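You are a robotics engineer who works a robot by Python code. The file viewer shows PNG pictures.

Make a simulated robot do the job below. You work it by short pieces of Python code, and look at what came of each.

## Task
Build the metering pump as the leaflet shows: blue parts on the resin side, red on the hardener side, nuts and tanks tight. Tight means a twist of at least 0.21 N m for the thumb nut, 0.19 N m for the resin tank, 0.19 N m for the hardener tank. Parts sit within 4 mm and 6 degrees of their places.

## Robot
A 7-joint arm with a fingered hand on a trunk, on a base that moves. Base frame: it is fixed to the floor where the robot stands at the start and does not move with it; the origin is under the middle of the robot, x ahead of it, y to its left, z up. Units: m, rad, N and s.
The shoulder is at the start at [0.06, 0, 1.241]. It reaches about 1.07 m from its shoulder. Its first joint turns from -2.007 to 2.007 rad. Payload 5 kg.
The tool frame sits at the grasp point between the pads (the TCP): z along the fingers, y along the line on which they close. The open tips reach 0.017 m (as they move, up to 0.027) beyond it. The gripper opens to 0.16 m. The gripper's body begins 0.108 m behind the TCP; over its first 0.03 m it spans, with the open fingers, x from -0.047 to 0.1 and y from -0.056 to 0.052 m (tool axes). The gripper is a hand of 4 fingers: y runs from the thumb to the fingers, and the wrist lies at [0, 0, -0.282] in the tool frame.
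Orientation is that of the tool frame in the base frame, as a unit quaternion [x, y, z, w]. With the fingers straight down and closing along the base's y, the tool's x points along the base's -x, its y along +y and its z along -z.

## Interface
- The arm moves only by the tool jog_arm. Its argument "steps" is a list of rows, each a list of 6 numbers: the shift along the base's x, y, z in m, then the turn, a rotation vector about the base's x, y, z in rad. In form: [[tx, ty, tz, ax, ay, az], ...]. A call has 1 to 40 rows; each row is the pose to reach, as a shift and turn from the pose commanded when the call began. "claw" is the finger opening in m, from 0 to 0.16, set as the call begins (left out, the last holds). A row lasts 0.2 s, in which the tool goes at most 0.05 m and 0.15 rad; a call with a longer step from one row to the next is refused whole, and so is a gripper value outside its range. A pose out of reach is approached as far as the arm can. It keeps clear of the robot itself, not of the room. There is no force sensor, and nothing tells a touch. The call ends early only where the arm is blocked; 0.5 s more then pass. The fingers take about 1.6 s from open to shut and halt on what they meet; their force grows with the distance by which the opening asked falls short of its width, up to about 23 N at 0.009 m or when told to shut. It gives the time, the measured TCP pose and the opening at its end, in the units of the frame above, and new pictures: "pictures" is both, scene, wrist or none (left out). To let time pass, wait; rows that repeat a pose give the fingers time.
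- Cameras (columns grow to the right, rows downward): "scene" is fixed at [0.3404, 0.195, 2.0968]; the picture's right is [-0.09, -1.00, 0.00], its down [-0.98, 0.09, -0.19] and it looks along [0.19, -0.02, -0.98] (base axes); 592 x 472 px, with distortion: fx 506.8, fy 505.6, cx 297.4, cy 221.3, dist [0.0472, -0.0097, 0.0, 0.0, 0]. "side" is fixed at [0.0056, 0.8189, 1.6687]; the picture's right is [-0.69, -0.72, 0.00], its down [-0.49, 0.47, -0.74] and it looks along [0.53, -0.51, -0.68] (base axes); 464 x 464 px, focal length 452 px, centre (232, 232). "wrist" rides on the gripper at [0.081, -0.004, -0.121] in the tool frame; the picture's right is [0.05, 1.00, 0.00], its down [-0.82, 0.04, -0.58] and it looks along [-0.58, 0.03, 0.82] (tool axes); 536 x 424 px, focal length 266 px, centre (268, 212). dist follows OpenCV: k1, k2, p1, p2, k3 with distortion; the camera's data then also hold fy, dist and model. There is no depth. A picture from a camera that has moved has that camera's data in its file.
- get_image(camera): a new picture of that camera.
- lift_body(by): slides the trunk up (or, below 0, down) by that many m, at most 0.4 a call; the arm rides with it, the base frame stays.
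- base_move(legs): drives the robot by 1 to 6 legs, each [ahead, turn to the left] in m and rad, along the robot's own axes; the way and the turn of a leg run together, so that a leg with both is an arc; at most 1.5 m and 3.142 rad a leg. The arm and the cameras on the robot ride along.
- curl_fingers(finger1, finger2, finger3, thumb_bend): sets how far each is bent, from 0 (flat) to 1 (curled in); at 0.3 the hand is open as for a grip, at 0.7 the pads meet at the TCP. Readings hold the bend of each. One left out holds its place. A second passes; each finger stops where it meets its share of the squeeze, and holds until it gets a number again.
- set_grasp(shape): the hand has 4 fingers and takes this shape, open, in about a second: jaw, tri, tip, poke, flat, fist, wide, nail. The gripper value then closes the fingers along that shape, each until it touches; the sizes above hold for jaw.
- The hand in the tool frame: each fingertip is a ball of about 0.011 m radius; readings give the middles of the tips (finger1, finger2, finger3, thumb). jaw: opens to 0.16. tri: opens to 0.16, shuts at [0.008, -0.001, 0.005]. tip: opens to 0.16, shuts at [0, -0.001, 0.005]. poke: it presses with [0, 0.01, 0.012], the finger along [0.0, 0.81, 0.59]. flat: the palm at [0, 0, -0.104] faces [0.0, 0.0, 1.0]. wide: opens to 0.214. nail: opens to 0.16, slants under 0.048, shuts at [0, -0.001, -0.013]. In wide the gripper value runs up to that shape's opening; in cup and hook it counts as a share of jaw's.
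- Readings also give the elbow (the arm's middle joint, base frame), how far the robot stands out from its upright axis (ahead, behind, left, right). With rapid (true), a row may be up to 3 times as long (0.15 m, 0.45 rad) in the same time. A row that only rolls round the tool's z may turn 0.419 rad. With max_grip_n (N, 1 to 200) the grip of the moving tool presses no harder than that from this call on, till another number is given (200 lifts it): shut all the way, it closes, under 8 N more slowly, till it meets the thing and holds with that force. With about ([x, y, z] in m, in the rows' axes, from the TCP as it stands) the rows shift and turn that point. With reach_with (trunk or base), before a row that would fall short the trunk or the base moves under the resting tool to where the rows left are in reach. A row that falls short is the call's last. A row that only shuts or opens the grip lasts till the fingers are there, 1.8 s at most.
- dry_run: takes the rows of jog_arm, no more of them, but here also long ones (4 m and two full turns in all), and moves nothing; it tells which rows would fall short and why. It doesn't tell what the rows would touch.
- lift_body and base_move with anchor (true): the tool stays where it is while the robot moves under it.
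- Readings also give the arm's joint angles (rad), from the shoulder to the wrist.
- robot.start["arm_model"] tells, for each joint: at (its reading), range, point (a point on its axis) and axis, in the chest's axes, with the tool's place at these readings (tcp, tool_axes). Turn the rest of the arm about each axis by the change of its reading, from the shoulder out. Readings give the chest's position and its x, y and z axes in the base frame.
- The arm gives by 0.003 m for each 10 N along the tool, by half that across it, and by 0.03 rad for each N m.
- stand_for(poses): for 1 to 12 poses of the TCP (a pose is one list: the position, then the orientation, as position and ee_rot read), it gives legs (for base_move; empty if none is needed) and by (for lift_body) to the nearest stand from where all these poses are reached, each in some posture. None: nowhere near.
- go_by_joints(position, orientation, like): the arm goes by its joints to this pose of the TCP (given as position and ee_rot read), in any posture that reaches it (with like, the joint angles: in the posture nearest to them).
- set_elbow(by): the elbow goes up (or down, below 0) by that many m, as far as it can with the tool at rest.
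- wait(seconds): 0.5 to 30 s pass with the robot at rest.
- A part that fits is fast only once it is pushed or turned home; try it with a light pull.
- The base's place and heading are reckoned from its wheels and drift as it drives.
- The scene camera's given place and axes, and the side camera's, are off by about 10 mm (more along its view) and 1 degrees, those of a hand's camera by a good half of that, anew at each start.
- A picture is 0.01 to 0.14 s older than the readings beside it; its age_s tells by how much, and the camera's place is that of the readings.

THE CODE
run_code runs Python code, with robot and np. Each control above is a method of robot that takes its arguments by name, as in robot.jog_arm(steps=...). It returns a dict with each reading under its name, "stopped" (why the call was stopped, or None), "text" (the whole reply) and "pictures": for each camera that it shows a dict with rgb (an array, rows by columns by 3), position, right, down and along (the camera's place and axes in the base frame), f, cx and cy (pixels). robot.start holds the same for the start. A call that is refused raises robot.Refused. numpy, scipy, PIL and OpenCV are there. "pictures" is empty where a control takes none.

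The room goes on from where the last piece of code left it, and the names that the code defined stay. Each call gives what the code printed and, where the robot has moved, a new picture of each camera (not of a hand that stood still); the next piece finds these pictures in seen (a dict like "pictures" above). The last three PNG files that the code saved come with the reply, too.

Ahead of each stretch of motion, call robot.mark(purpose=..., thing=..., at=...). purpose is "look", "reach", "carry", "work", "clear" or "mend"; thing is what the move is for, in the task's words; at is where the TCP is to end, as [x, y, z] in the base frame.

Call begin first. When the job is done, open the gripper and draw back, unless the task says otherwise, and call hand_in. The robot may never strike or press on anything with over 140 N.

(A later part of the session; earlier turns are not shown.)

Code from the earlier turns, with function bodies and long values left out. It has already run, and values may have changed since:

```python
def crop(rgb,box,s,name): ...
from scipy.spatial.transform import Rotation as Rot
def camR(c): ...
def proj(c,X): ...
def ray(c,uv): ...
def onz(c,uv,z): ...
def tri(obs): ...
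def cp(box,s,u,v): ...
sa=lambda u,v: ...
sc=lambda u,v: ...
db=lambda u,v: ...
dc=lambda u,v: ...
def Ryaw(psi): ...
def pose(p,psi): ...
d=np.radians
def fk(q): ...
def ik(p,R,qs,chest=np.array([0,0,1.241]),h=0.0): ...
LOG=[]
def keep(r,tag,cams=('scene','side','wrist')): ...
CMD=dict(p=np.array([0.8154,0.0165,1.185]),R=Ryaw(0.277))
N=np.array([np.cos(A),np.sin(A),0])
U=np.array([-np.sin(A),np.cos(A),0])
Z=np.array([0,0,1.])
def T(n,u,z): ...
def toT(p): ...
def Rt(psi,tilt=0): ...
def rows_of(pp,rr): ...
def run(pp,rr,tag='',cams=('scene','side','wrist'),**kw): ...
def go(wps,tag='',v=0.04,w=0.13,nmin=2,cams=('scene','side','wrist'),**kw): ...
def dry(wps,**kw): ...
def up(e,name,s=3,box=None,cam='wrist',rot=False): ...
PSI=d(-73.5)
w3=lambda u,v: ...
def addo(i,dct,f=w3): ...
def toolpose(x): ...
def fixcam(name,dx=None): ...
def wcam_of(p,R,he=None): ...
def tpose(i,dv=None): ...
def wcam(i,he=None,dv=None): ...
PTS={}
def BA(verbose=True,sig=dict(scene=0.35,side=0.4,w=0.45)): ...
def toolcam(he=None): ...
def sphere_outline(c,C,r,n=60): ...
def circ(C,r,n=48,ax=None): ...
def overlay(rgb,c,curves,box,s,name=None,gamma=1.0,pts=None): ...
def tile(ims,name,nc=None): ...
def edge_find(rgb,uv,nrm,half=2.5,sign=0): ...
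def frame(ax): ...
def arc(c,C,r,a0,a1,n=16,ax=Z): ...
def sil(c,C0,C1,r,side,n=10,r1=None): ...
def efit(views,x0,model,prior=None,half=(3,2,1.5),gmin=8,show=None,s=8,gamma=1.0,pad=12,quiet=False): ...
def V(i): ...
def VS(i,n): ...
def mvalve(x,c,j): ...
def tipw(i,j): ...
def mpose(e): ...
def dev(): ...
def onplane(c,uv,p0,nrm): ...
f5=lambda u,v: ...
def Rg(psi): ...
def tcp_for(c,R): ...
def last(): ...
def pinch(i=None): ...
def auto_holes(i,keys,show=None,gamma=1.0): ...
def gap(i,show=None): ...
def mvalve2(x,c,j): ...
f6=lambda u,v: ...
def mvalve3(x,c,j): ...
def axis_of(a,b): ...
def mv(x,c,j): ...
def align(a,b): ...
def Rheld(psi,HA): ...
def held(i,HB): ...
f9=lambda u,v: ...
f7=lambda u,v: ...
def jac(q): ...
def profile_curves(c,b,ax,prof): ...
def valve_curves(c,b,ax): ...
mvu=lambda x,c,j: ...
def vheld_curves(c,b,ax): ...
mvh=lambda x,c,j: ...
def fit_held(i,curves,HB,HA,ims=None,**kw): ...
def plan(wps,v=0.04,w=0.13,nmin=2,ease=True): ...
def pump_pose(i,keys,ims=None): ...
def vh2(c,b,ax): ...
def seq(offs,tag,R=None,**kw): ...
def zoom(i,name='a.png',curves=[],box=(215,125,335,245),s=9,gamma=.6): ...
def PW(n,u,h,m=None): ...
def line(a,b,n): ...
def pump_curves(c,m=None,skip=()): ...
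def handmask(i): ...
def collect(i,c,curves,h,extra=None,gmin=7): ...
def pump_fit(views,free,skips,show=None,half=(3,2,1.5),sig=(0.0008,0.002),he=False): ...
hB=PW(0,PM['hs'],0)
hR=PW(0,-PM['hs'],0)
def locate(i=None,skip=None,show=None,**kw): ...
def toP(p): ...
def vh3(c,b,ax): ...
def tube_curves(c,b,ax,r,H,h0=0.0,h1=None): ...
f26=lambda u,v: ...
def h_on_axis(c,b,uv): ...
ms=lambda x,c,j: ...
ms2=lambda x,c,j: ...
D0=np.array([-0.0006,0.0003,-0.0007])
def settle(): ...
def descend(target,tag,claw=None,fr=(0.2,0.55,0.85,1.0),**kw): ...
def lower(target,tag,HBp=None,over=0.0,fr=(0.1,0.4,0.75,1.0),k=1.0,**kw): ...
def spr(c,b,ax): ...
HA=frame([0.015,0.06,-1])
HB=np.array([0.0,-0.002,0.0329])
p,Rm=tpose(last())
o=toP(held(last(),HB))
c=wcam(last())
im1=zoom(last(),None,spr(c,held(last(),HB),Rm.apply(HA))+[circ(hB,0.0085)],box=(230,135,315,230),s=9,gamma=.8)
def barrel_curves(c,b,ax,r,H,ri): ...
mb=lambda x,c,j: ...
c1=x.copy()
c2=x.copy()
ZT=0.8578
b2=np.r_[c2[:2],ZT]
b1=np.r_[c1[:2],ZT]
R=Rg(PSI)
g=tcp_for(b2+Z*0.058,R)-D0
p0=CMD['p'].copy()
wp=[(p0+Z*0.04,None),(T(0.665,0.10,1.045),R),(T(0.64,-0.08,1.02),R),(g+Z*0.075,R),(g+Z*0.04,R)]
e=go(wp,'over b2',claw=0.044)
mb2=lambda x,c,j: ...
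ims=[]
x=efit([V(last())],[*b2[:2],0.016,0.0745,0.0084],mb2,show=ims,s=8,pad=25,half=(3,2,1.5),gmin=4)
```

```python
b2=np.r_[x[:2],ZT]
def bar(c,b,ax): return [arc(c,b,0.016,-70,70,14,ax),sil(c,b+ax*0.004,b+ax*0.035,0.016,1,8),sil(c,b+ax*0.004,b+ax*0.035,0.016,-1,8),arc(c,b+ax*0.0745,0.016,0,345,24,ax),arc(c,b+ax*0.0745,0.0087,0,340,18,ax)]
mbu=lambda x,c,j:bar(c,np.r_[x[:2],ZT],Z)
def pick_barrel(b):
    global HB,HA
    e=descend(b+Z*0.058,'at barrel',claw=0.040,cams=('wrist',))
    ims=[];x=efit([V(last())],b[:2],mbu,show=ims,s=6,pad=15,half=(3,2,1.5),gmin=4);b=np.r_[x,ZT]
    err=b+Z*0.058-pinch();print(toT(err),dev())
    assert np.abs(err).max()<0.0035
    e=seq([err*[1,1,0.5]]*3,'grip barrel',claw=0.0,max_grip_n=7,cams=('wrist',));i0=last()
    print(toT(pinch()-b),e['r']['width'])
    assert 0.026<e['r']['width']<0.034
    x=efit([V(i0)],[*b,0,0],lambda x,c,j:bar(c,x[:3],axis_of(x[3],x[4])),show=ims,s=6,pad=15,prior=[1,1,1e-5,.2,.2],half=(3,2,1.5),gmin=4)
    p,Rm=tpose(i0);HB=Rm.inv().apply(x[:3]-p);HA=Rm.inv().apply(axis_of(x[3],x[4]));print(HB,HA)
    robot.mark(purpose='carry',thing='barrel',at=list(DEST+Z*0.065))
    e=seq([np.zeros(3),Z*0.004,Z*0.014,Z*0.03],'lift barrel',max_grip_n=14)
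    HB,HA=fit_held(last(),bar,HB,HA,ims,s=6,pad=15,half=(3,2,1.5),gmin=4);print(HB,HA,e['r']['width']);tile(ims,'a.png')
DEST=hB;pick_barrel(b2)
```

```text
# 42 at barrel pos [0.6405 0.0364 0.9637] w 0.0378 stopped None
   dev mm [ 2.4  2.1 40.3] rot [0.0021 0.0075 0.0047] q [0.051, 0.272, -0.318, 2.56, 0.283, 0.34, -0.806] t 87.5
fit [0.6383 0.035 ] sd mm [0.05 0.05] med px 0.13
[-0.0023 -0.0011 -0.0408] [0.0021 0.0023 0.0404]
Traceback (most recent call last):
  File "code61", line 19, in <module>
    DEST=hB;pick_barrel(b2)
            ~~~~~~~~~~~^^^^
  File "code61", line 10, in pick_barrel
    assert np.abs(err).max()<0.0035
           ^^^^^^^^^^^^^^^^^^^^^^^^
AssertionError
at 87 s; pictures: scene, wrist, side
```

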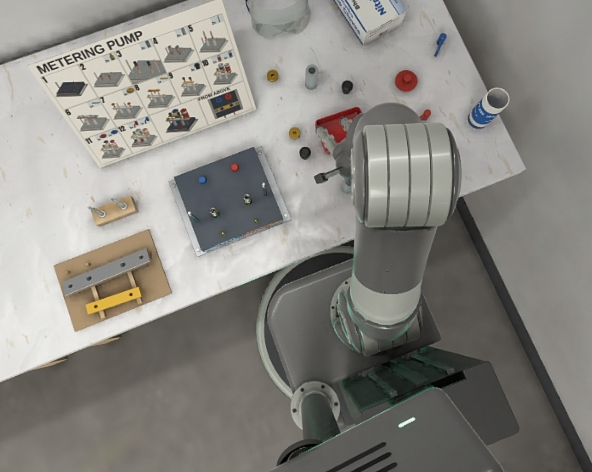

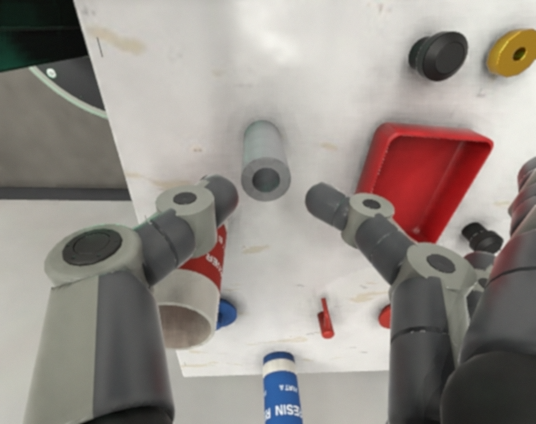

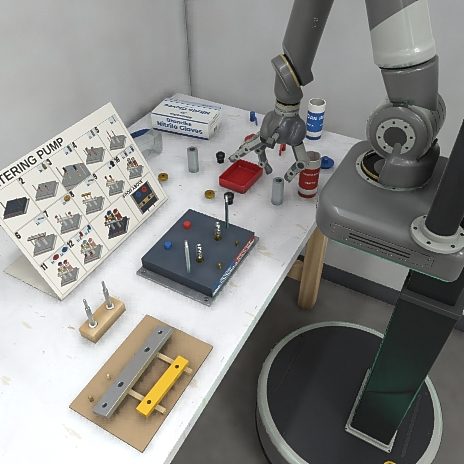

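```python
print(LOG[41]['r']['text']);print(LOG[42]['r']['text'])
p,Rm=tpose(42)
for rows in ([[0,0,-0.02,0,0,0],[0,0,-0.04,0,0,0]],[[-0.002,-0.001,-0.01,0,0,0],[-0.002,-0.001,-0.04,0,0,0]]):
    print(robot.dry_run(steps=rows)['text'])
```

```text
clock: 86.8
position: [0.6406, 0.0363, 0.9637]
ee_rot: [0.596, 0.802, 0.021, 0.013]
width: 0.0435
shape: tip
bend: [0.02, 0.59, 0.02, 0.59]
fingertips: [[0.0304, 0.1241, -0.0145], [0.0003, 0.0312, 0.006], [-0.0303, 0.1247, -0.0152], [0.0003, -0.0343, 0.0044]]
joint angles: [0.051, 0.272, -0.318, 2.56, 0.283, 0.34, -0.806]
elbow: [0.4638, 0.0751, 1.6062]
joints allow a turn about the tool's z of: [0.0, 0.0]
trunk travel left (down, up): [-0.85, 0.14]
robot x, y, heading: [0.2707, 0.039, 0.275]
stands out: [0.494, 0.302, 0.345, 0.345]
chest position: [0.2704, 0.0373, 1.2411]
chest axes: [[0.9617, 0.2741, 0.0], [-0.2741, 0.9617, 0.0], [0.0, 0.0, 1.0]]
clock: 87.5
position: [0.6405, 0.0364, 0.9637]
ee_rot: [0.596, 0.802, 0.021, 0.013]
width: 0.0378
shape: tip
bend: [0.03, 0.62, 0.03, 0.61]
fingertips: [[0.0301, 0.1221, -0.0129], [-0.0007, 0.0276, 0.0066], [-0.0294, 0.1231, -0.0124], [-0.0001, -0.0315, 0.0041]]
joint angles: [0.051, 0.272, -0.318, 2.56, 0.283, 0.34, -0.806]
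elbow: [0.4679, 0.0722, 1.6039]
out of reach, approached as far as the arm can: row 1 (row 1: joint 4 at its end (1 is at the shoulder); short by 0.009 m and 0.0 rad)
joints allow a turn about the tool's z of: [5.411, -3.491]
trunk travel left (down, up): [-0.85, 0.14]
robot x, y, heading: [0.2707, 0.039, 0.275]
stands out: [0.492, 0.302, 0.345, 0.345]
chest position: [0.2705, 0.0374, 1.2411]
chest axes: [[0.9617, 0.274, -0.0001], [-0.274, 0.9617, 0.0], [0.0, 0.0001, 1.0]]
every row is in reach
fingertips at the last pose, as now bent (base frame): [[0.749, 0.099, 0.942], [0.667, 0.044, 0.918], [0.766, 0.042, 0.942], [0.61, 0.027, 0.917]]
every row is in reach
fingertips at the last pose, as now bent (base frame): [[0.747, 0.098, 0.942], [0.665, 0.043, 0.918], [0.764, 0.041, 0.942], [0.608, 0.026, 0.917]]
at 87 s; pictures: scene, wrist, side
```

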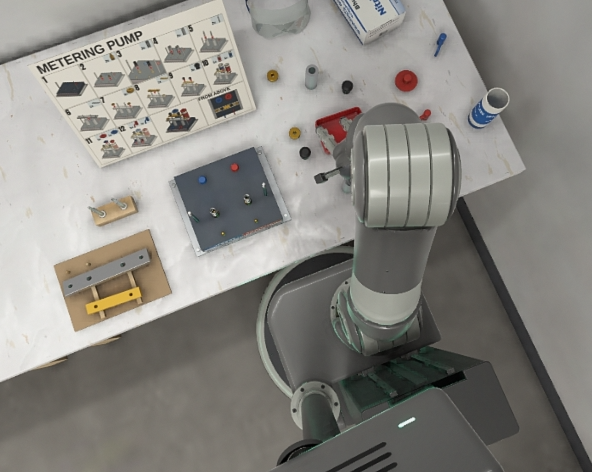

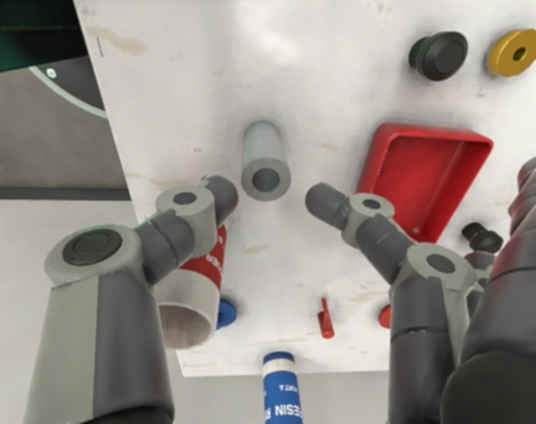

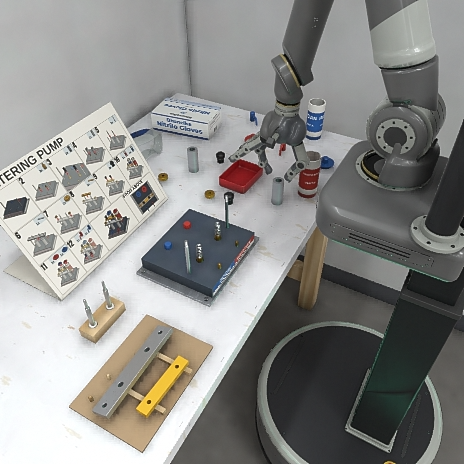

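```python
def run(pp,rr,tag='',cams=('scene','side','wrist'),**kw):
    rows=rows_of(pp,rr)
    if np.abs(rows).max()>0.0005:
        t=robot.dry_run(steps=rows)['text']
        if not t.startswith('every row is in reach'): raise RuntimeError(t)
    r=robot.jog_arm(steps=rows,**kw)
    CMD['p']=np.array(pp[-1]);CMD['R']=rr[len(pp)-1]
    e=keep(r,tag,cams);e['cp']=CMD['p'].copy();e['cR']=CMD['R']
    print('   dev mm',(1000*(e['pos']-CMD['p'])).round(1),'rot',(Rot.from_quat(e['quat'])*CMD['R'].inv()).as_rotvec().round(4),'q',r['joint angles'],'t',r['clock'])
    if r['stopped'] or 'out of reach' in r['text']:
        print(r['text']);p,R=tpose(last());CMD['p']=p;CMD['R']=R;raise RuntimeError('call ended early')
    return e
CMD['p']=tpose(42)[0].copy();CMD['R']=tpose(42)[1]
TILT=0;R=Rg(PSI);b2=np.array([0.6383,0.035,ZT]);g=tcp_for(b2+Z*0.058,R)-D0
e=go([(g+Z*0.03,R),(g,R)],'at b2',claw=0.042,v=0.012,w=0.03,cams=('wrist',))
ims=[];x=efit([V(last())],b2[:2],mbu,show=ims,s=6,pad=15,half=(3,2,1.5),gmin=4);b2=np.r_[x,ZT];tile(ims,'a.png')
print(toT(b2+Z*0.058-pinch()),dev(),gap(last()))
```

```text
# 43 at b2 pos [0.6386 0.0341 0.9229] w 0.0411 stopped None
   dev mm [-0.6 -0.7 -0.8] rot [-0.0032  0.0024 -0.0058] q [0.108, 0.421, -0.243, 2.519, 0.349, 0.271, -0.81] t 89.2
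fit [0.6378 0.035 ] sd mm [0.05 0.06] med px 0.2
[-0.0007  0.0014  0.    ] [ 0.     -0.0007 -0.0007] [-0.0216  0.0208]
at 89 s; pictures: scene, wrist, side, a.png
```

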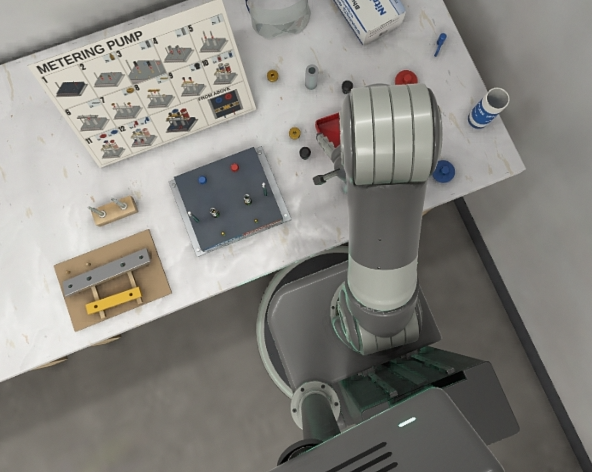

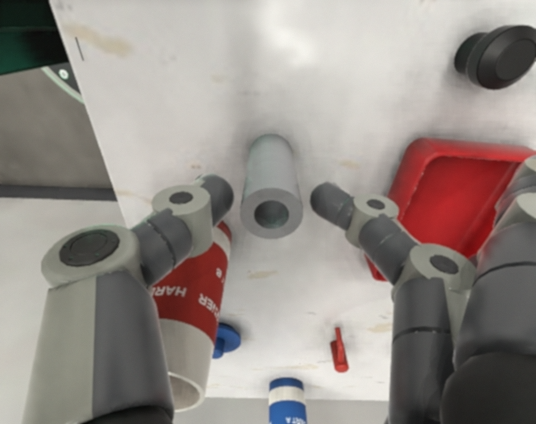

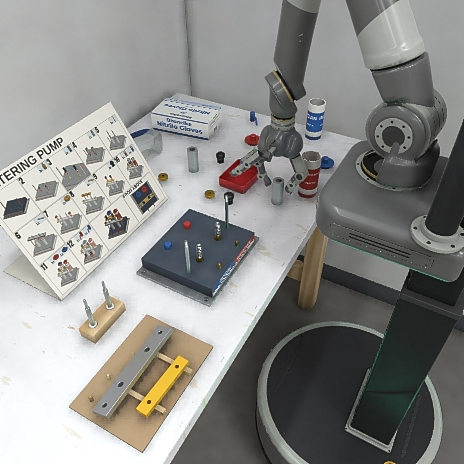

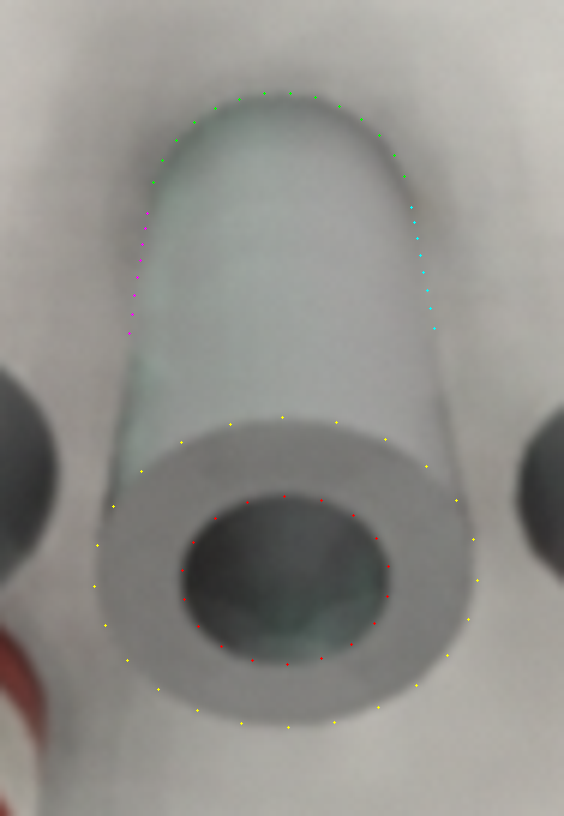

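```python
CMD['R']=Rot.from_rotvec([-0.002,0,-0.004])*CMD['R']
def grip_barrel(b):
    global HB,HA
    ims=[];err=b+Z*0.058-pinch();assert np.abs(err).max()<0.0035
    e=seq([err*[1,1,0.5]]*3,'grip barrel',claw=0.0,max_grip_n=7,cams=('wrist',));i0=last()
    print(toT(pinch()-b),e['r']['width'])
    assert 0.026<e['r']['width']<0.034
    x=efit([V(i0)],[*b,0,0],lambda x,c,j:bar(c,x[:3],axis_of(x[3],x[4])),show=ims,s=6,pad=15,prior=[1,1,1e-5,.2,.2],half=(3,2,1.5),gmin=4)
    p,Rm=tpose(i0);HB=Rm.inv().apply(x[:3]-p);HA=Rm.inv().apply(axis_of(x[3],x[4]));print(HB,HA)
    robot.mark(purpose='carry',thing='barrel',at=list(DEST+Z*0.065))
    e=seq([np.zeros(3),Z*0.004,Z*0.014,Z*0.03],'lift barrel',max_grip_n=14)
    HB,HA=fit_held(last(),bar,HB,HA,ims,s=6,pad=15,half=(3,2,1.5),gmin=4);print(HB,HA,e['r']['width']);tile(ims,'a.png')
DEST=hB;grip_barrel(b2)
```

```text
# 44 grip barrel pos [0.638  0.0353 0.9225] w 0.0261 stopped None
   dev mm [-0.1 -0.6 -1.2] rot [ 0.      0.004  -0.0018] q [0.106, 0.421, -0.241, 2.522, 0.353, 0.269, -0.808] t 90.3
[-0.      0.0001  0.0576] 0.0261
fit [0.6377 0.035  0.8578 0.0099 0.0034] sd mm [0.1  0.09 0.01 1.59 1.53] med px 0.16
[-0.     -0.0001  0.0648] [-0.0006  0.0056 -1.    ]
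# 45 lift barrel pos [0.6368 0.0342 0.9526] w 0.0261 stopped None
   dev mm [-1.3 -1.7 -1.1] rot [ 0.0004  0.0012 -0.0018] q [0.016, 0.325, -0.34, 2.531, 0.244, 0.37, -0.759] t 91.6
fit [-0.0003 -0.0008  0.0648 -0.0051  0.0243] sd mm [0.09 0.07 0.01 1.51 1.36] med px 0.13
[-0.0003 -0.0008  0.0648] [-0.0051  0.0243 -0.9997] 0.0261
at 92 s; pictures: scene, wrist, side, a.png
```

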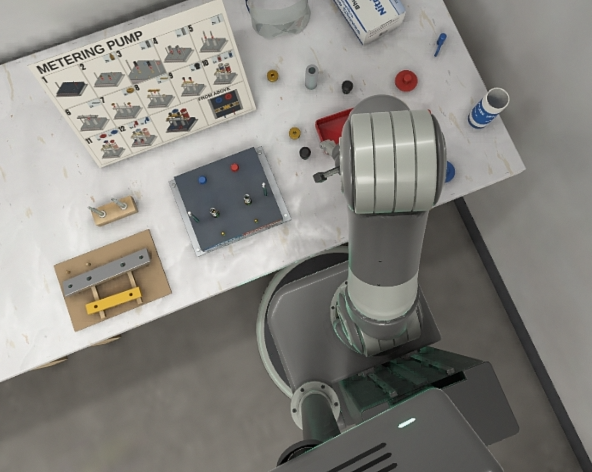

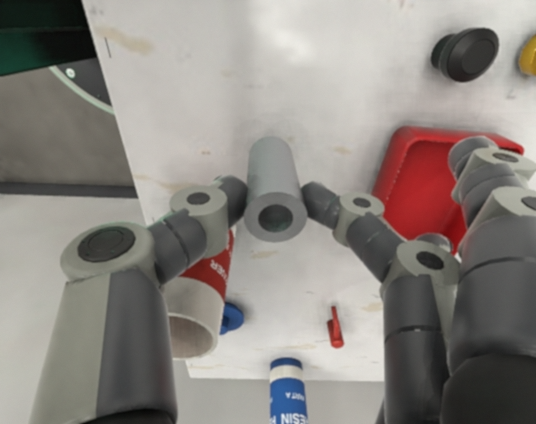

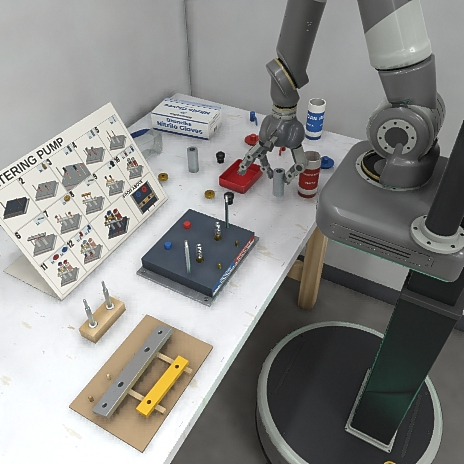

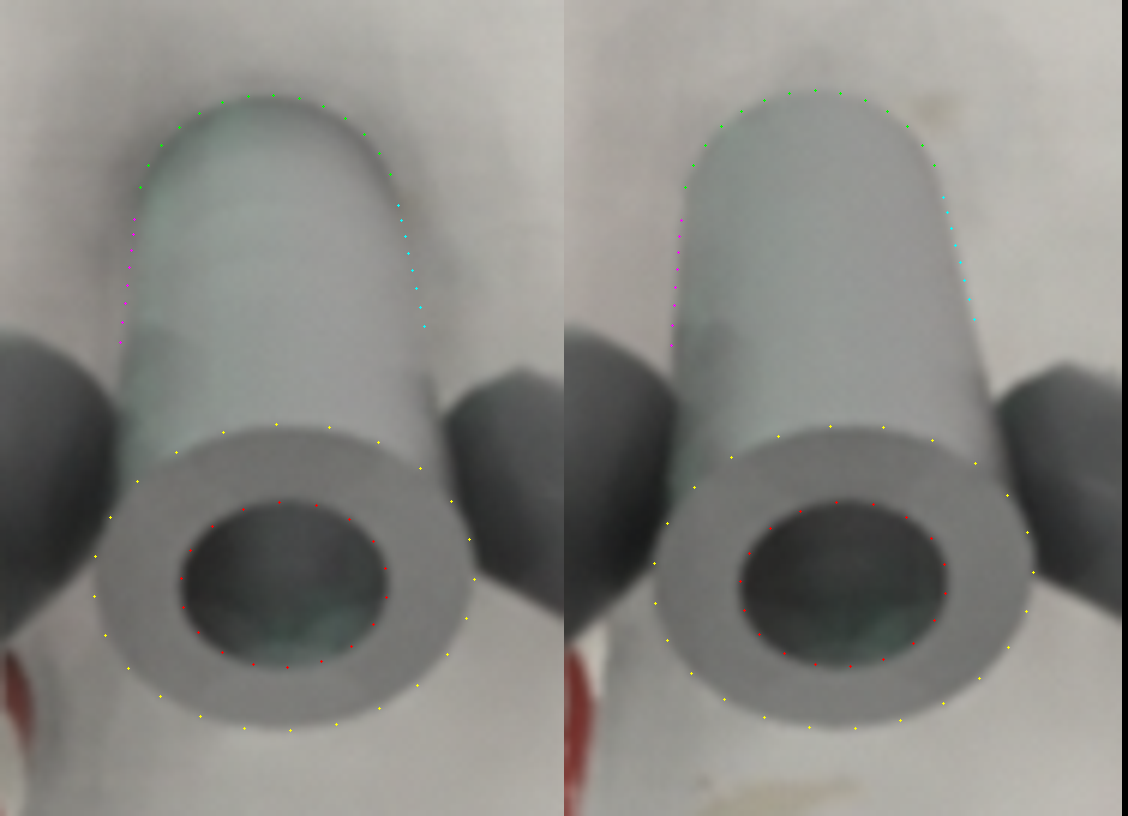

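```python
R=Rheld(d(-60),HA);g=hB+Z*0.057-R.apply(HB)-D0
p0=CMD['p'].copy()
wp=[(p0+Z*0.06+N*0.025+U*0.02,None),(T(0.67,0.0,1.08),Rheld(d(-68),HA)),(g+Z*0.055-U*0.06,R),(g+Z*0.035,R),(g,R)]
e=go(wp,'barrel over B')
ims=[];locate(show=ims);HB,HA=fit_held(last(),bar,HB,HA,ims,s=6,pad=35,half=(2,1.5),gmin=4);print(HB,HA)
p,Rm=tpose(last());print(toP(held(last(),HB)),toT(Rm.apply(HA)),dev());tile(ims,'a.png')
```

```text
# 46 barrel over B pos [0.589  0.3633 1.0203] w 0.0254 stopped None
   dev mm [-0.4 -0.6  1. ] rot [ 0.0012  0.0069 -0.0027] q [-0.66, 0.274, -0.066, 2.264, -0.161, 0.679, 0.166] t 94.7
loc 46 dv [ 0.7  0.7 -0.2 -1.   0.1  0.6] n 172 med 0.12
fit [-0.0003 -0.0005  0.0648 -0.0051  0.0212] sd mm [0.15 0.08 0.01 2.08 1.47] med px 0.12
[-0.0003 -0.0005  0.0648] [-0.0051  0.0212 -0.9998]
[0.0001 0.0417 0.0584] [ 0.0026 -0.0021  1.    ] [-0.0003 -0.0002  0.0007]
at 95 s; pictures: scene, wrist, side, a.png
```

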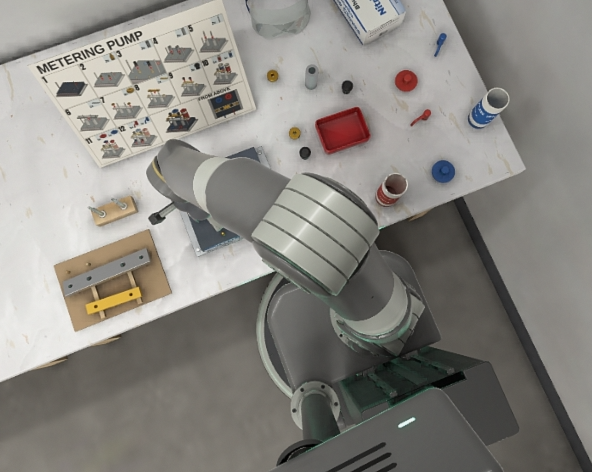

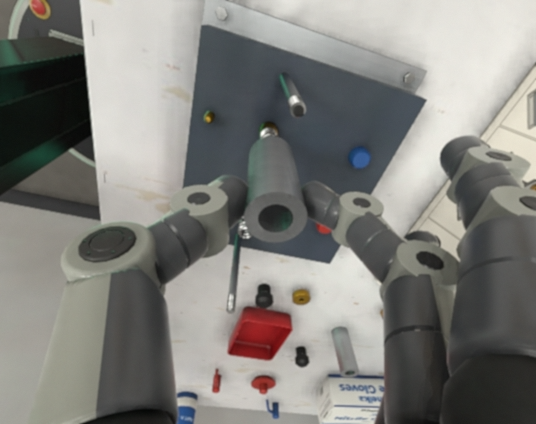

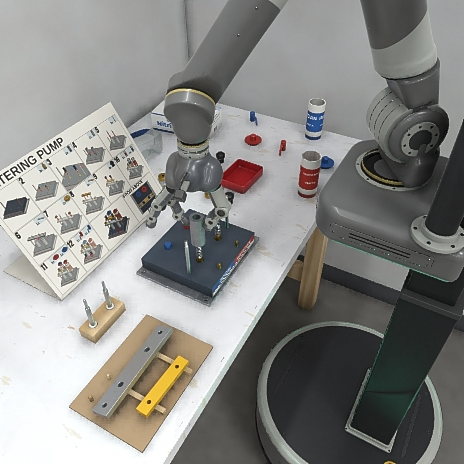

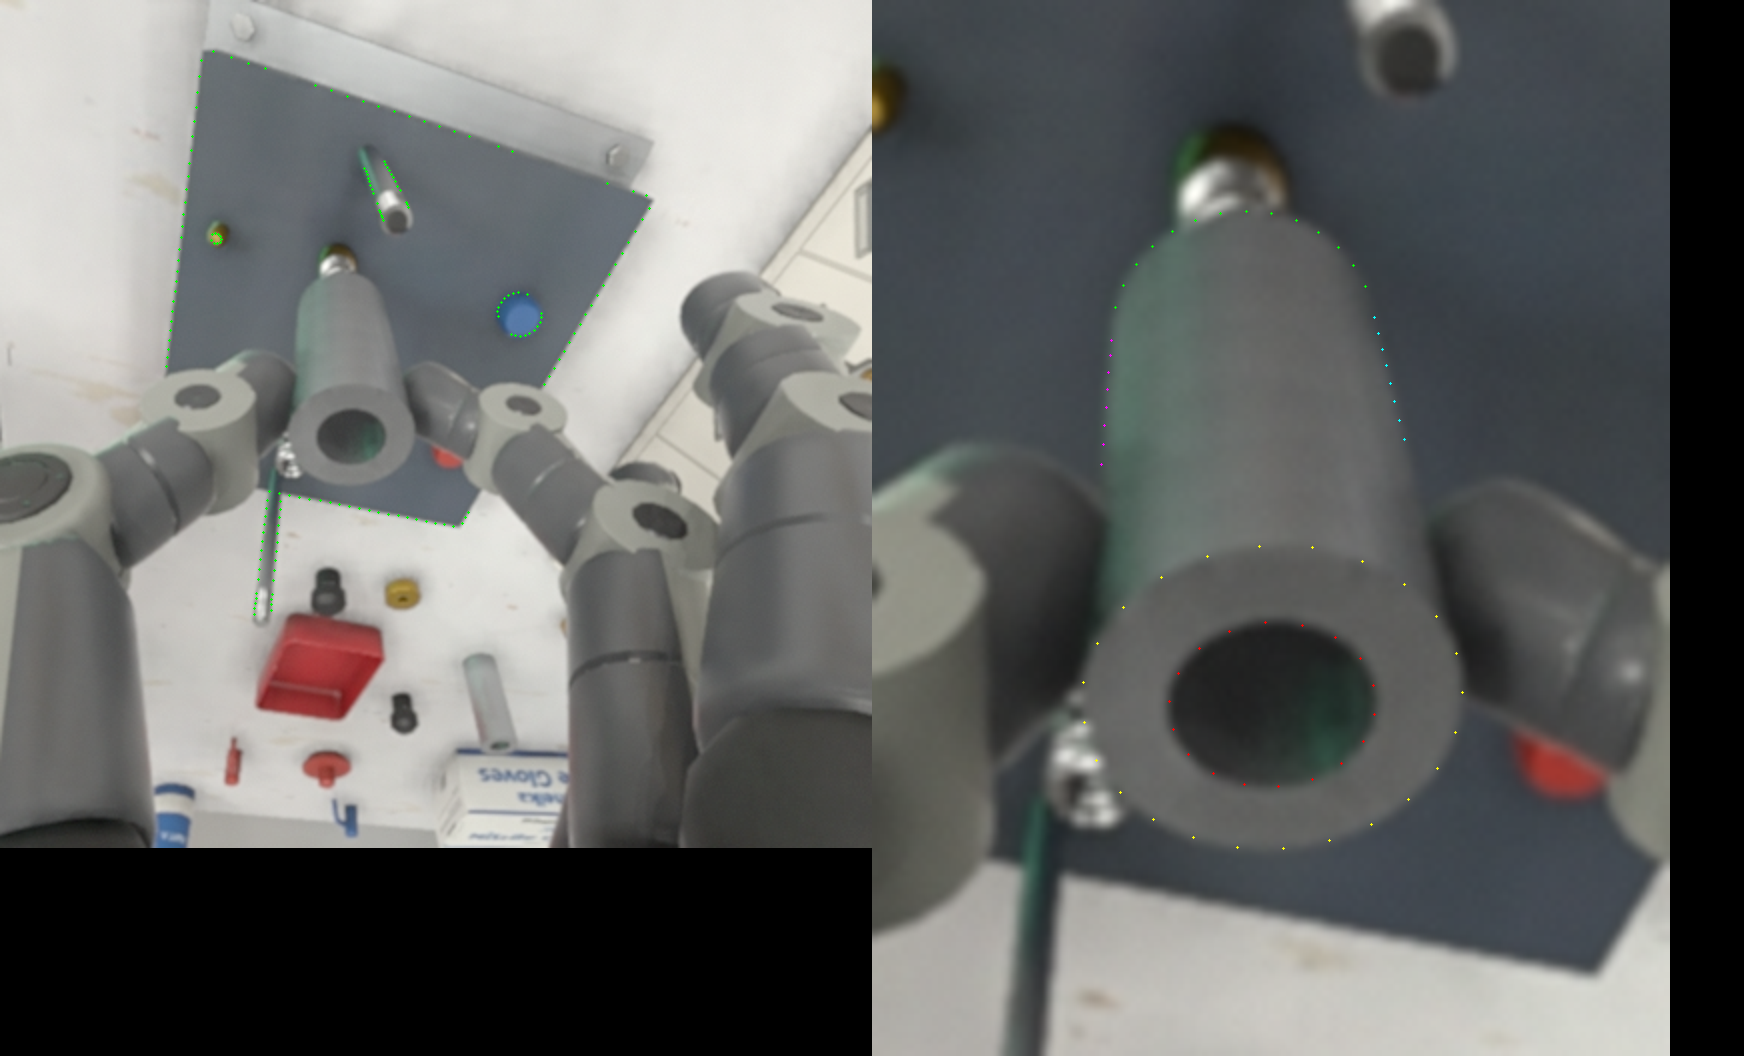

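```python
e=lower(hB+Z*0.021-N*0.0003+U*0.0003,'barrel half B',fr=(0.12,0.28,0.5,0.75,0.92,1.0))
ims=[];locate();HB,HA=fit_held(last(),bar,HB,HA,ims,s=6,pad=35,half=(2,1.5),gmin=4);print(HB,HA)
p,Rm=tpose(last());print(toP(held(last(),HB)),toT(Rm.apply(HA)),dev());tile(ims,'a.png')
```

```text
# 47 barrel half B pos [0.5896 0.3622 0.9829] w 0.0254 stopped None
   dev mm [ 0.6 -1.9  0.2] rot [ 0.0012  0.0069 -0.0027] q [-0.689, 0.361, -0.099, 2.279, -0.087, 0.56, 0.161] t 96.2
loc 47 dv [ 0.2  0.3 -0.6 -0.8  0.6  0.5] n 156 med 0.12
fit [-0.0004 -0.0004  0.0648 -0.0036  0.0194] sd mm [0.12 0.12 0.01 1.86 1.99] med px 0.15
[-0.0004 -0.0004  0.0648] [-0.0036  0.0194 -0.9998]
[-0.0006  0.0406  0.0208] [ 0.0003 -0.002   1.    ] [-0.0004 -0.0017 -0.0004]
at 96 s; pictures: scene, wrist, side, a.png
```

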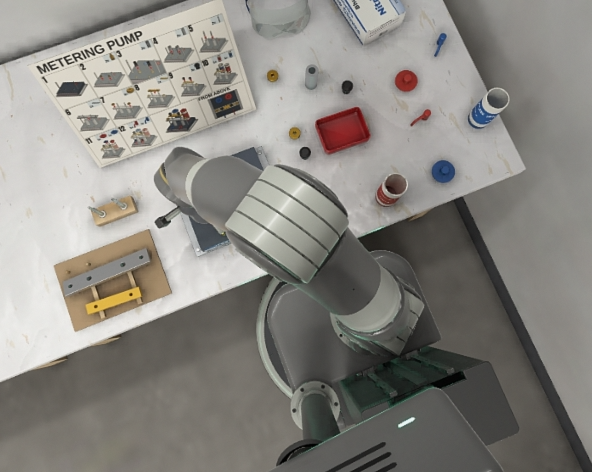

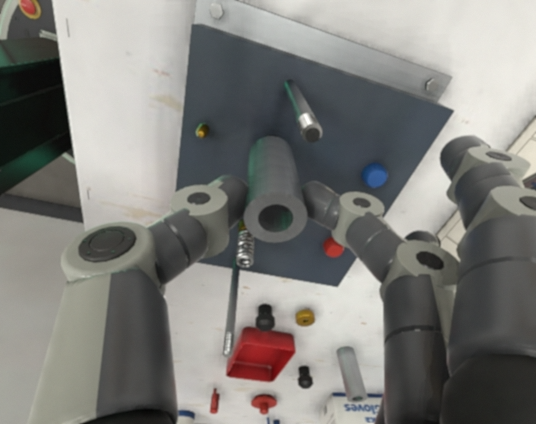

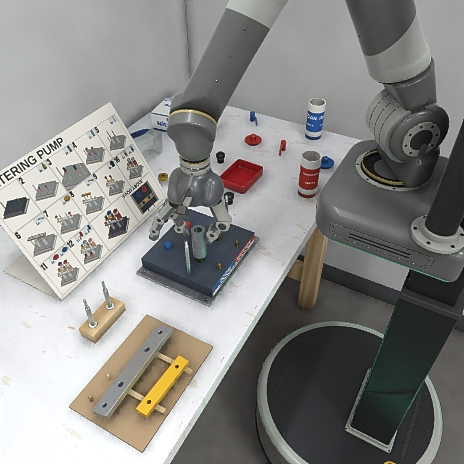

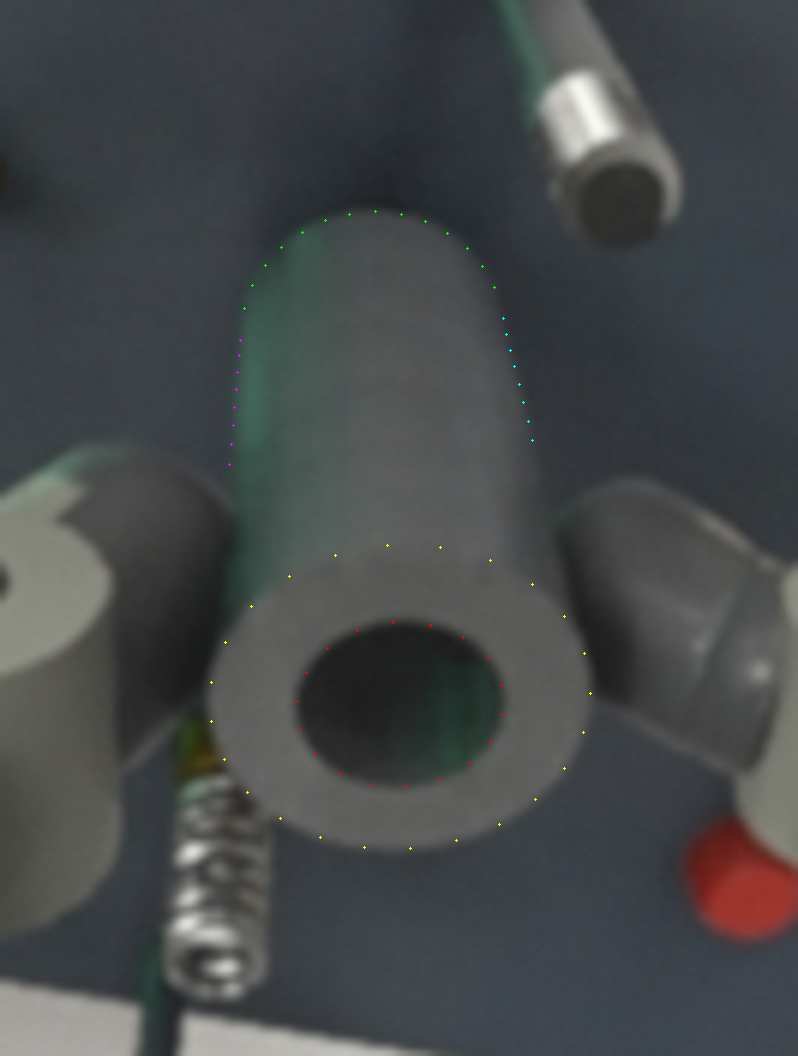

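```python
e=lower(hB-N*0.0002,'barrel down B',fr=(0.1,0.25,0.55,0.85,1.0),over=0.0015,k=0.4)
ims=[];locate();HB,HA=fit_held(last(),bar,HB,HA,ims,s=6,pad=35,half=(2,1.5),gmin=4);print(HB,HA)
p,Rm=tpose(last());print(toP(held(last(),HB)),toT(Rm.apply(HA)),dev());tile(ims,'a.png')
```

```text
# 48 barrel down B pos [0.5894 0.3646 0.9624] w 0.0256 stopped None
   dev mm [ 0.3 -0.6  1.9] rot [ 0.001   0.0025 -0.0045] q [-0.681, 0.417, -0.091, 2.274, -0.063, 0.501, 0.169] t 97.5
loc 48 dv [ 0.1  0.2 -0.3 -0.3  0.7  1.6] n 160 med 0.11
fit [-0.0009 -0.0005  0.0648 -0.0016  0.0216] sd mm [0.16 0.1  0.01 2.37 2.07] med px 0.27
[-0.0009 -0.0005  0.0648] [-0.0016  0.0216 -0.9998]
[ 0.0011  0.0415 -0.0001] [0.0002 0.0007 1.    ] [ 0.0007 -0.0008  0.0009]
at 98 s; pictures: scene, wrist, side, a.png
```

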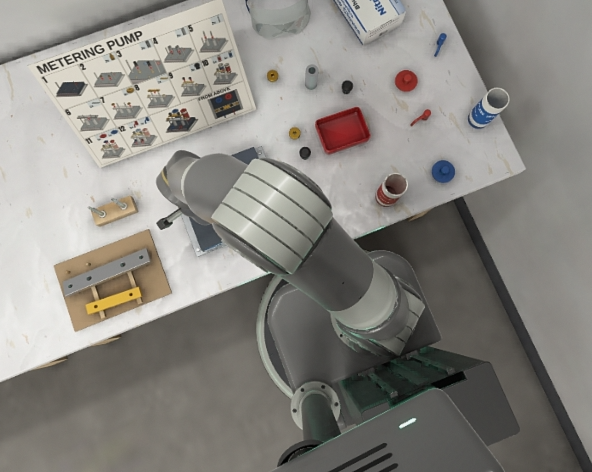

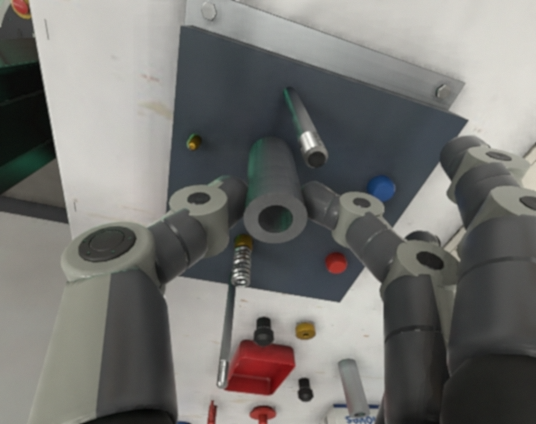

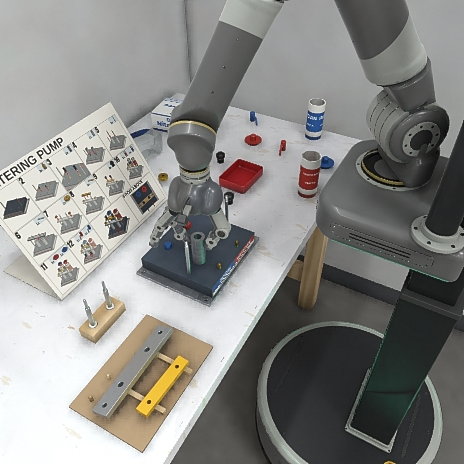

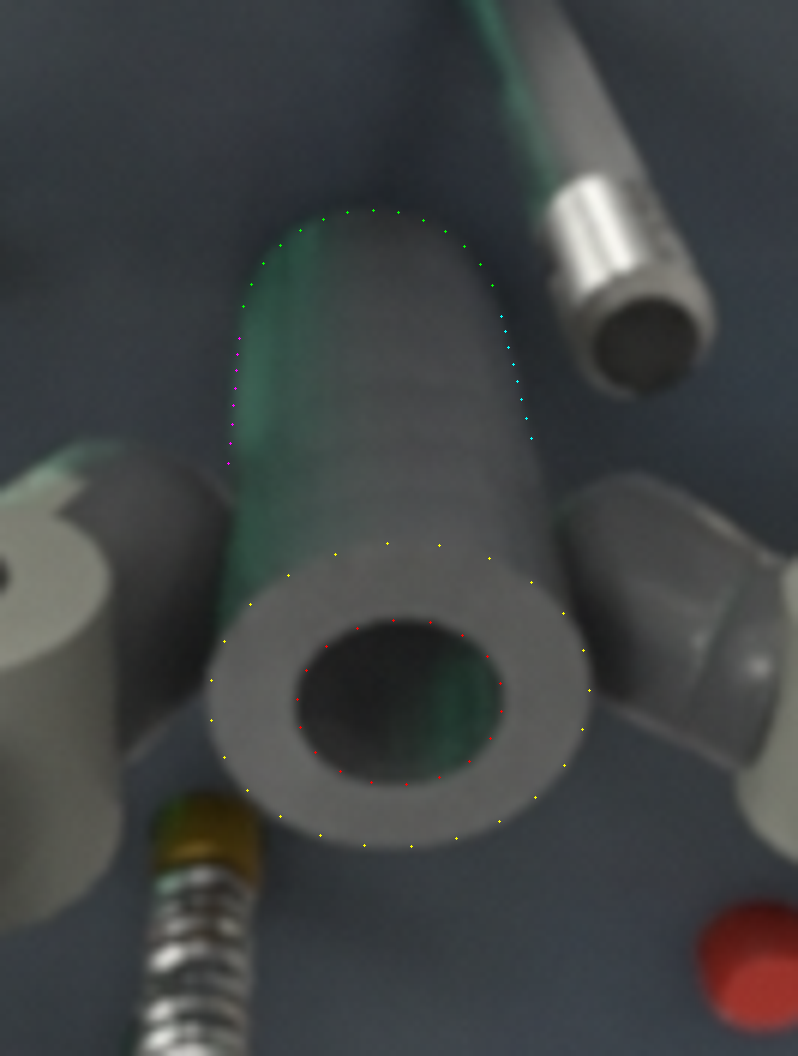

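```python
c_=-N*0.001+U*0.0004
e=seq([c_+Z*0.0012,c_+Z*0.0012],'centre barrel B',cams=('wrist',));locate();print(toP(held(last(),HB)))
robot.mark(purpose='clear',thing='barrel',at=list(CMD['p']+Z*0.045))
e=seq([np.zeros(3),Z*0.001,Z*0.015,Z*0.042],'release barrel B',claw=0.044)
locate();ims=[];x=efit([V(last())],[*hB,0,0],lambda x,c,j:bar(c,x[:3],axis_of(x[3],x[4])),show=ims,s=6,pad=15,prior=[1,1,1e-5,.2,.2],half=(3,2,1.5),gmin=4)
print(toP(x[:3]),toP(x[:3]+0.0745*axis_of(x[3],x[4])));BARB=x[:3].copy()
S_=fixcam('scene');D_=fixcam('side')
print('box bottom corner',toT(onz(S_,sa(565,175),ZT)),'top',toT(tri([(S_,sa(585,112)),(D_,db(475,270))])[0]))
for uv in[(90,138),(250,122),(20,70),(300,30)]: print('goggles',toT(onz(S_,sa(*uv),ZT)),toT(onz(S_,sa(*uv),ZT+0.05)))
for uv in[(830,685),(930,702),(985,775),(755,790),(870,840)]: print('gog w1',toT(onz(wcam(1),w3(*uv),ZT)),toT(onz(wcam(1),w3(*uv),ZT+0.05)))
tile(ims,'a.png')
```

```text
# 49 centre barrel B pos [0.5895 0.3646 0.9624] w 0.0256 stopped None
   dev mm [ 1.5 -0.7  0.7] rot [ 0.001   0.0025 -0.0045] q [-0.681, 0.415, -0.091, 2.274, -0.065, 0.503, 0.169] t 98.0
loc 49 dv [ 0.1  0.2 -0.3 -0.1  0.9  1.6] n 158 med 0.09
[ 0.0011  0.0415 -0.0001]
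# 50 release barrel B pos [0.5872 0.3651 1.003 ] w 0.0436 stopped None
   dev mm [-0.8 -0.2 -0.7] rot [ 0.0027  0.0015 -0.0045] q [-0.698, 0.312, -0.103, 2.272, -0.115, 0.623, 0.161] t 100.1
loc 50 dv [-0.6 -0.4 -0.1  0.2  0.7  1.4] n 166 med 0.09
fit [ 0.5911  0.3638  0.8967 -0.0018  0.0023] sd mm [0.15 0.19 0.01 2.23 2.73] med px 0.14
[0.0011 0.0414 0.    ] [0.001  0.0416 0.0745]
box bottom corner [ 0.9654 -0.3335  0.8578] top [ 0.9648 -0.3349  0.919 ]
goggles [ 1.0765 -0.1072  0.8578] [ 1.0484 -0.0992  0.9078]
goggles [ 1.0543 -0.1895  0.8578] [ 1.0271 -0.1782  0.9078]
goggles [ 1.1262 -0.0865  0.8578] [ 1.0961 -0.0793  0.9078]
goggles [ 1.0938 -0.2338  0.8578] [ 1.065  -0.2207  0.9078]
gog w1 [ 1.0642 -0.1878  0.8578] [ 1.024  -0.1917  0.9078]
gog w1 [ 1.0769 -0.1142  0.8578] [ 1.0353 -0.1264  0.9078]
gog w1 [ 1.149  -0.0613  0.8578] [ 1.0993 -0.0795  0.9078]
gog w1 [ 1.1731 -0.2405  0.8578] [ 1.1207 -0.2385  0.9078]
gog w1 [ 1.2285 -0.1441  0.8578] [ 1.1698 -0.1529  0.9078]
at 100 s; pictures: scene, wrist, side, a.png
```

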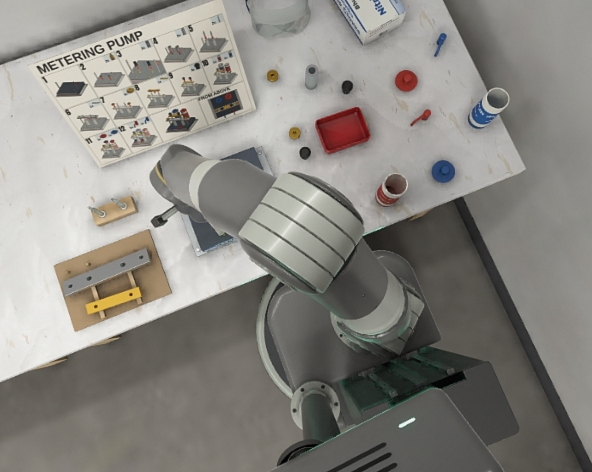

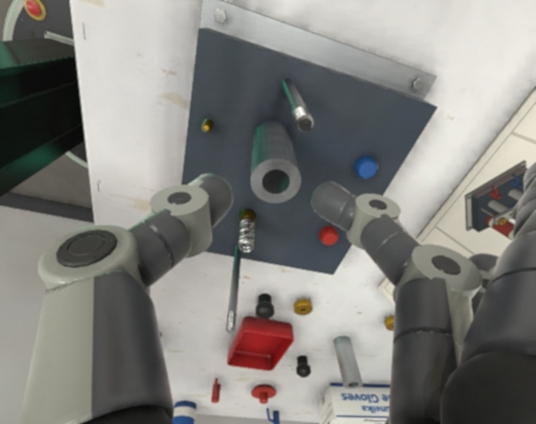

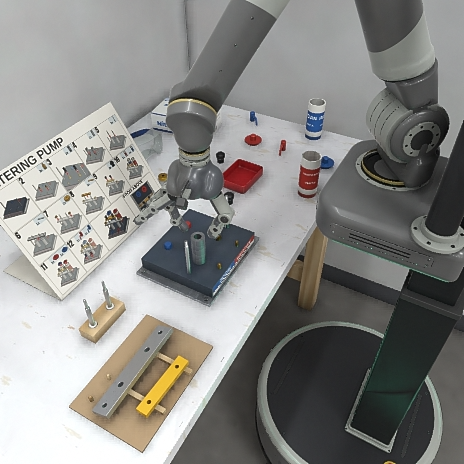

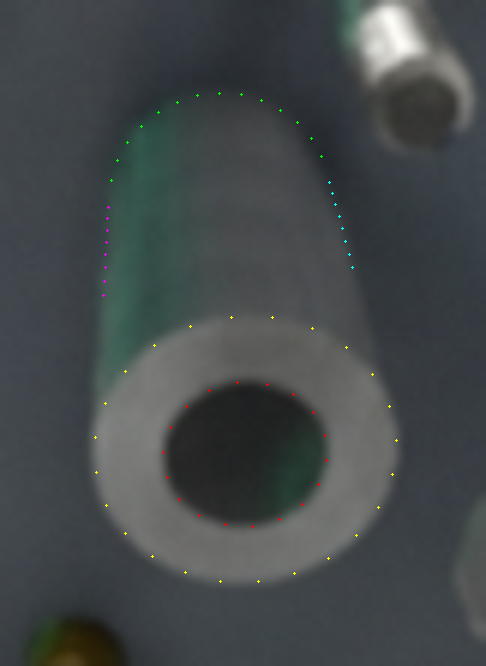

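```python
TILT=d(-1);R=Rg(d(-122));g=tcp_for(b1+Z*0.058,R)-D0
robot.mark(purpose='reach',thing='barrel',at=list(g))
p0=CMD['p'].copy()
wp=[(p0+Z*0.025,None),(T(0.70,0.08,1.045),Rg(d(-75))),(T(0.86,-0.13,1.02),Rg(d(-115))),(g+Z*0.075,R),(g+Z*0.04,R)]
e=go(wp,'over b1')
print(toT(pinch()-b1),dev())
ims=[];x=efit([V(last())],b1[:2],mbu,show=ims,s=6,pad=25,half=(4,2,1.5),gmin=4);print(toT(np.r_[x[:2],ZT]-b1));b1n=np.r_[x,ZT];tile(ims,'a.png')
```

```text
# 51 over b1 pos [0.9229 0.0983 0.9616] w 0.0439 stopped None
   dev mm [-1.7 -2.6 -2.1] rot [-0.0018  0.0018  0.0009] q [-0.075, 0.782, -0.377, 1.628, 0.117, 0.918, 0.138] t 103.5
[-0.0019 -0.0022  0.0961] [-0.0018 -0.0023 -0.0026]
fit [0.922  0.1005] sd mm [0.07 0.08] med px 0.26
[-0.0019 -0.0002  0.    ]
at 104 s; pictures: scene, wrist, side, a.png
```

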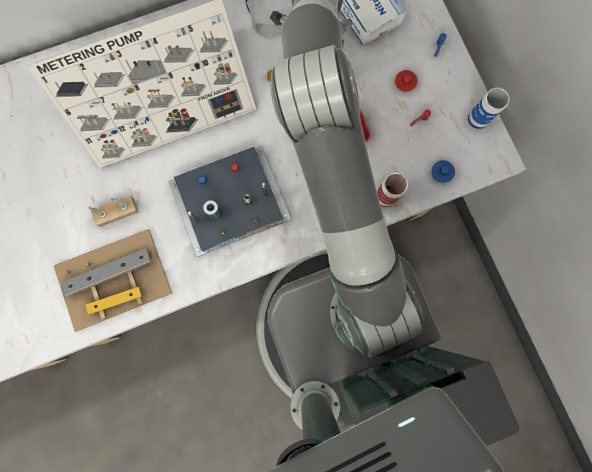

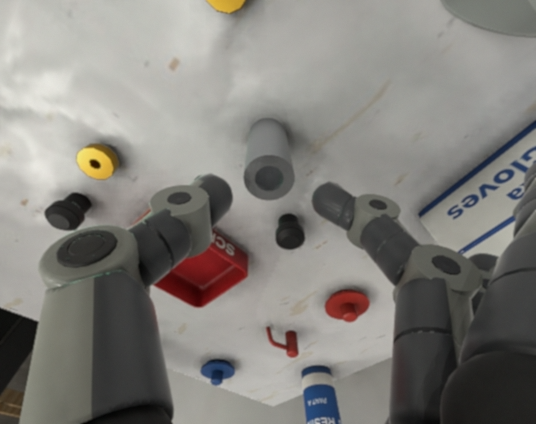

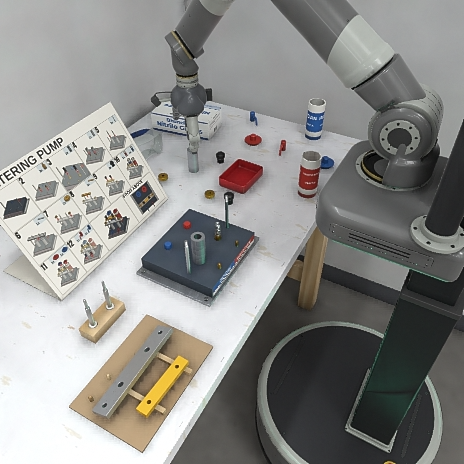

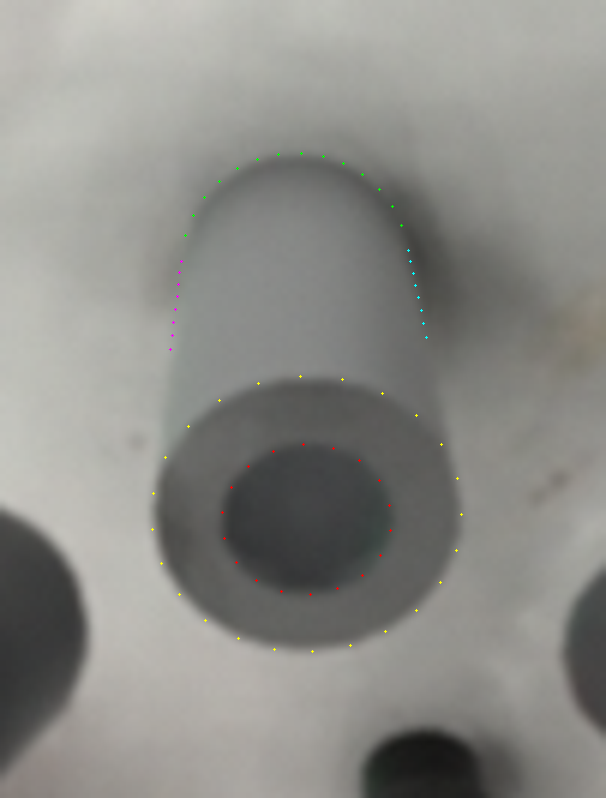

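```python
mb3=lambda x,c,j:bar(c,x[:3],Z)
for i in(41,43): print(i,efit([V(i)],b2,mb3,half=(2,1.5),gmin=4,quiet=True))
x=efit([V(51)],b1n,mb3,half=(2,1.5),gmin=4);b1n=x.copy()
b1n=np.r_[efit([V(51)],b1n[:2],lambda x,c,j:bar(c,np.r_[x,ZT-0.001],Z),half=(2,1.5),gmin=4),ZT-0.001]
e=descend(b1n+Z*0.058,'at b1',claw=0.040,cams=('wrist',))
x=efit([V(last())],b1n,mb3,half=(3,2,1.5),gmin=4)
ims=[];x=efit([V(last())],b1n[:2],lambda x,c,j:bar(c,np.r_[x,b1n[2]],Z),show=ims,s=6,pad=25,half=(3,2,1.5),gmin=4);b1n=np.r_[x,b1n[2]];tile(ims,'b.png')
print(toT(b1n+Z*0.058-pinch()),dev())
DEST=hR;grip_barrel(b1n)
```

```text
41 [0.6382 0.0349 0.8576]
43 [0.6378 0.0349 0.8575]
fit [0.9218 0.0999 0.8564] sd mm [0.09 0.15 0.32] med px 0.17
fit [0.9219 0.1001] sd mm [0.06 0.06] med px 0.16
# 52 at b1 pos [0.9213 0.1001 0.9223] w 0.0395 stopped None
   dev mm [-1.8 -0.6 -1.2] rot [-0.0018  0.0018  0.0009] q [-0.058, 0.845, -0.351, 1.63, 0.162, 0.841, 0.145] t 104.7
fit [0.9214 0.1008 0.8574] sd mm [0.08 0.13 0.25] med px 0.21
fit [0.9213 0.1006] sd mm [0.05 0.06] med px 0.21
[ 0.0004  0.0008 -0.0006] [-0.0018 -0.0012 -0.0008]
# 53 grip barrel pos [0.9241 0.1006 0.9241] w 0.0272 stopped None
   dev mm [ 0.9 -1.1  1. ] rot [-0.0009  0.      0.0009] q [-0.059, 0.845, -0.353, 1.627, 0.161, 0.845, 0.147] t 106.4
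[ 0.0024 -0.001   0.0595] 0.0272
fit [ 0.9236  0.1005  0.8568  0.0013 -0.0044] sd mm [0.09 0.09 0.01 1.63 1.61] med px 0.15
[-0.     -0.0017  0.0667] [-0.0038  0.0204 -0.9998]
# 54 lift barrel pos [0.9237 0.0998 0.9529] w 0.0267 stopped None
   dev mm [ 0.5 -1.9 -0.2] rot [-0.0016 -0.0027 -0.    ] q [-0.072, 0.794, -0.37, 1.63, 0.126, 0.899, 0.143] t 107.7
fit [-0.0003 -0.0018  0.0667 -0.0028  0.0284] sd mm [0.1  0.07 0.01 1.58 1.47] med px 0.15
[-0.0003 -0.0018  0.0667] [-0.0028  0.0284 -0.9996] 0.0267
at 108 s; pictures: scene, wrist, side, b.png, a.png
```

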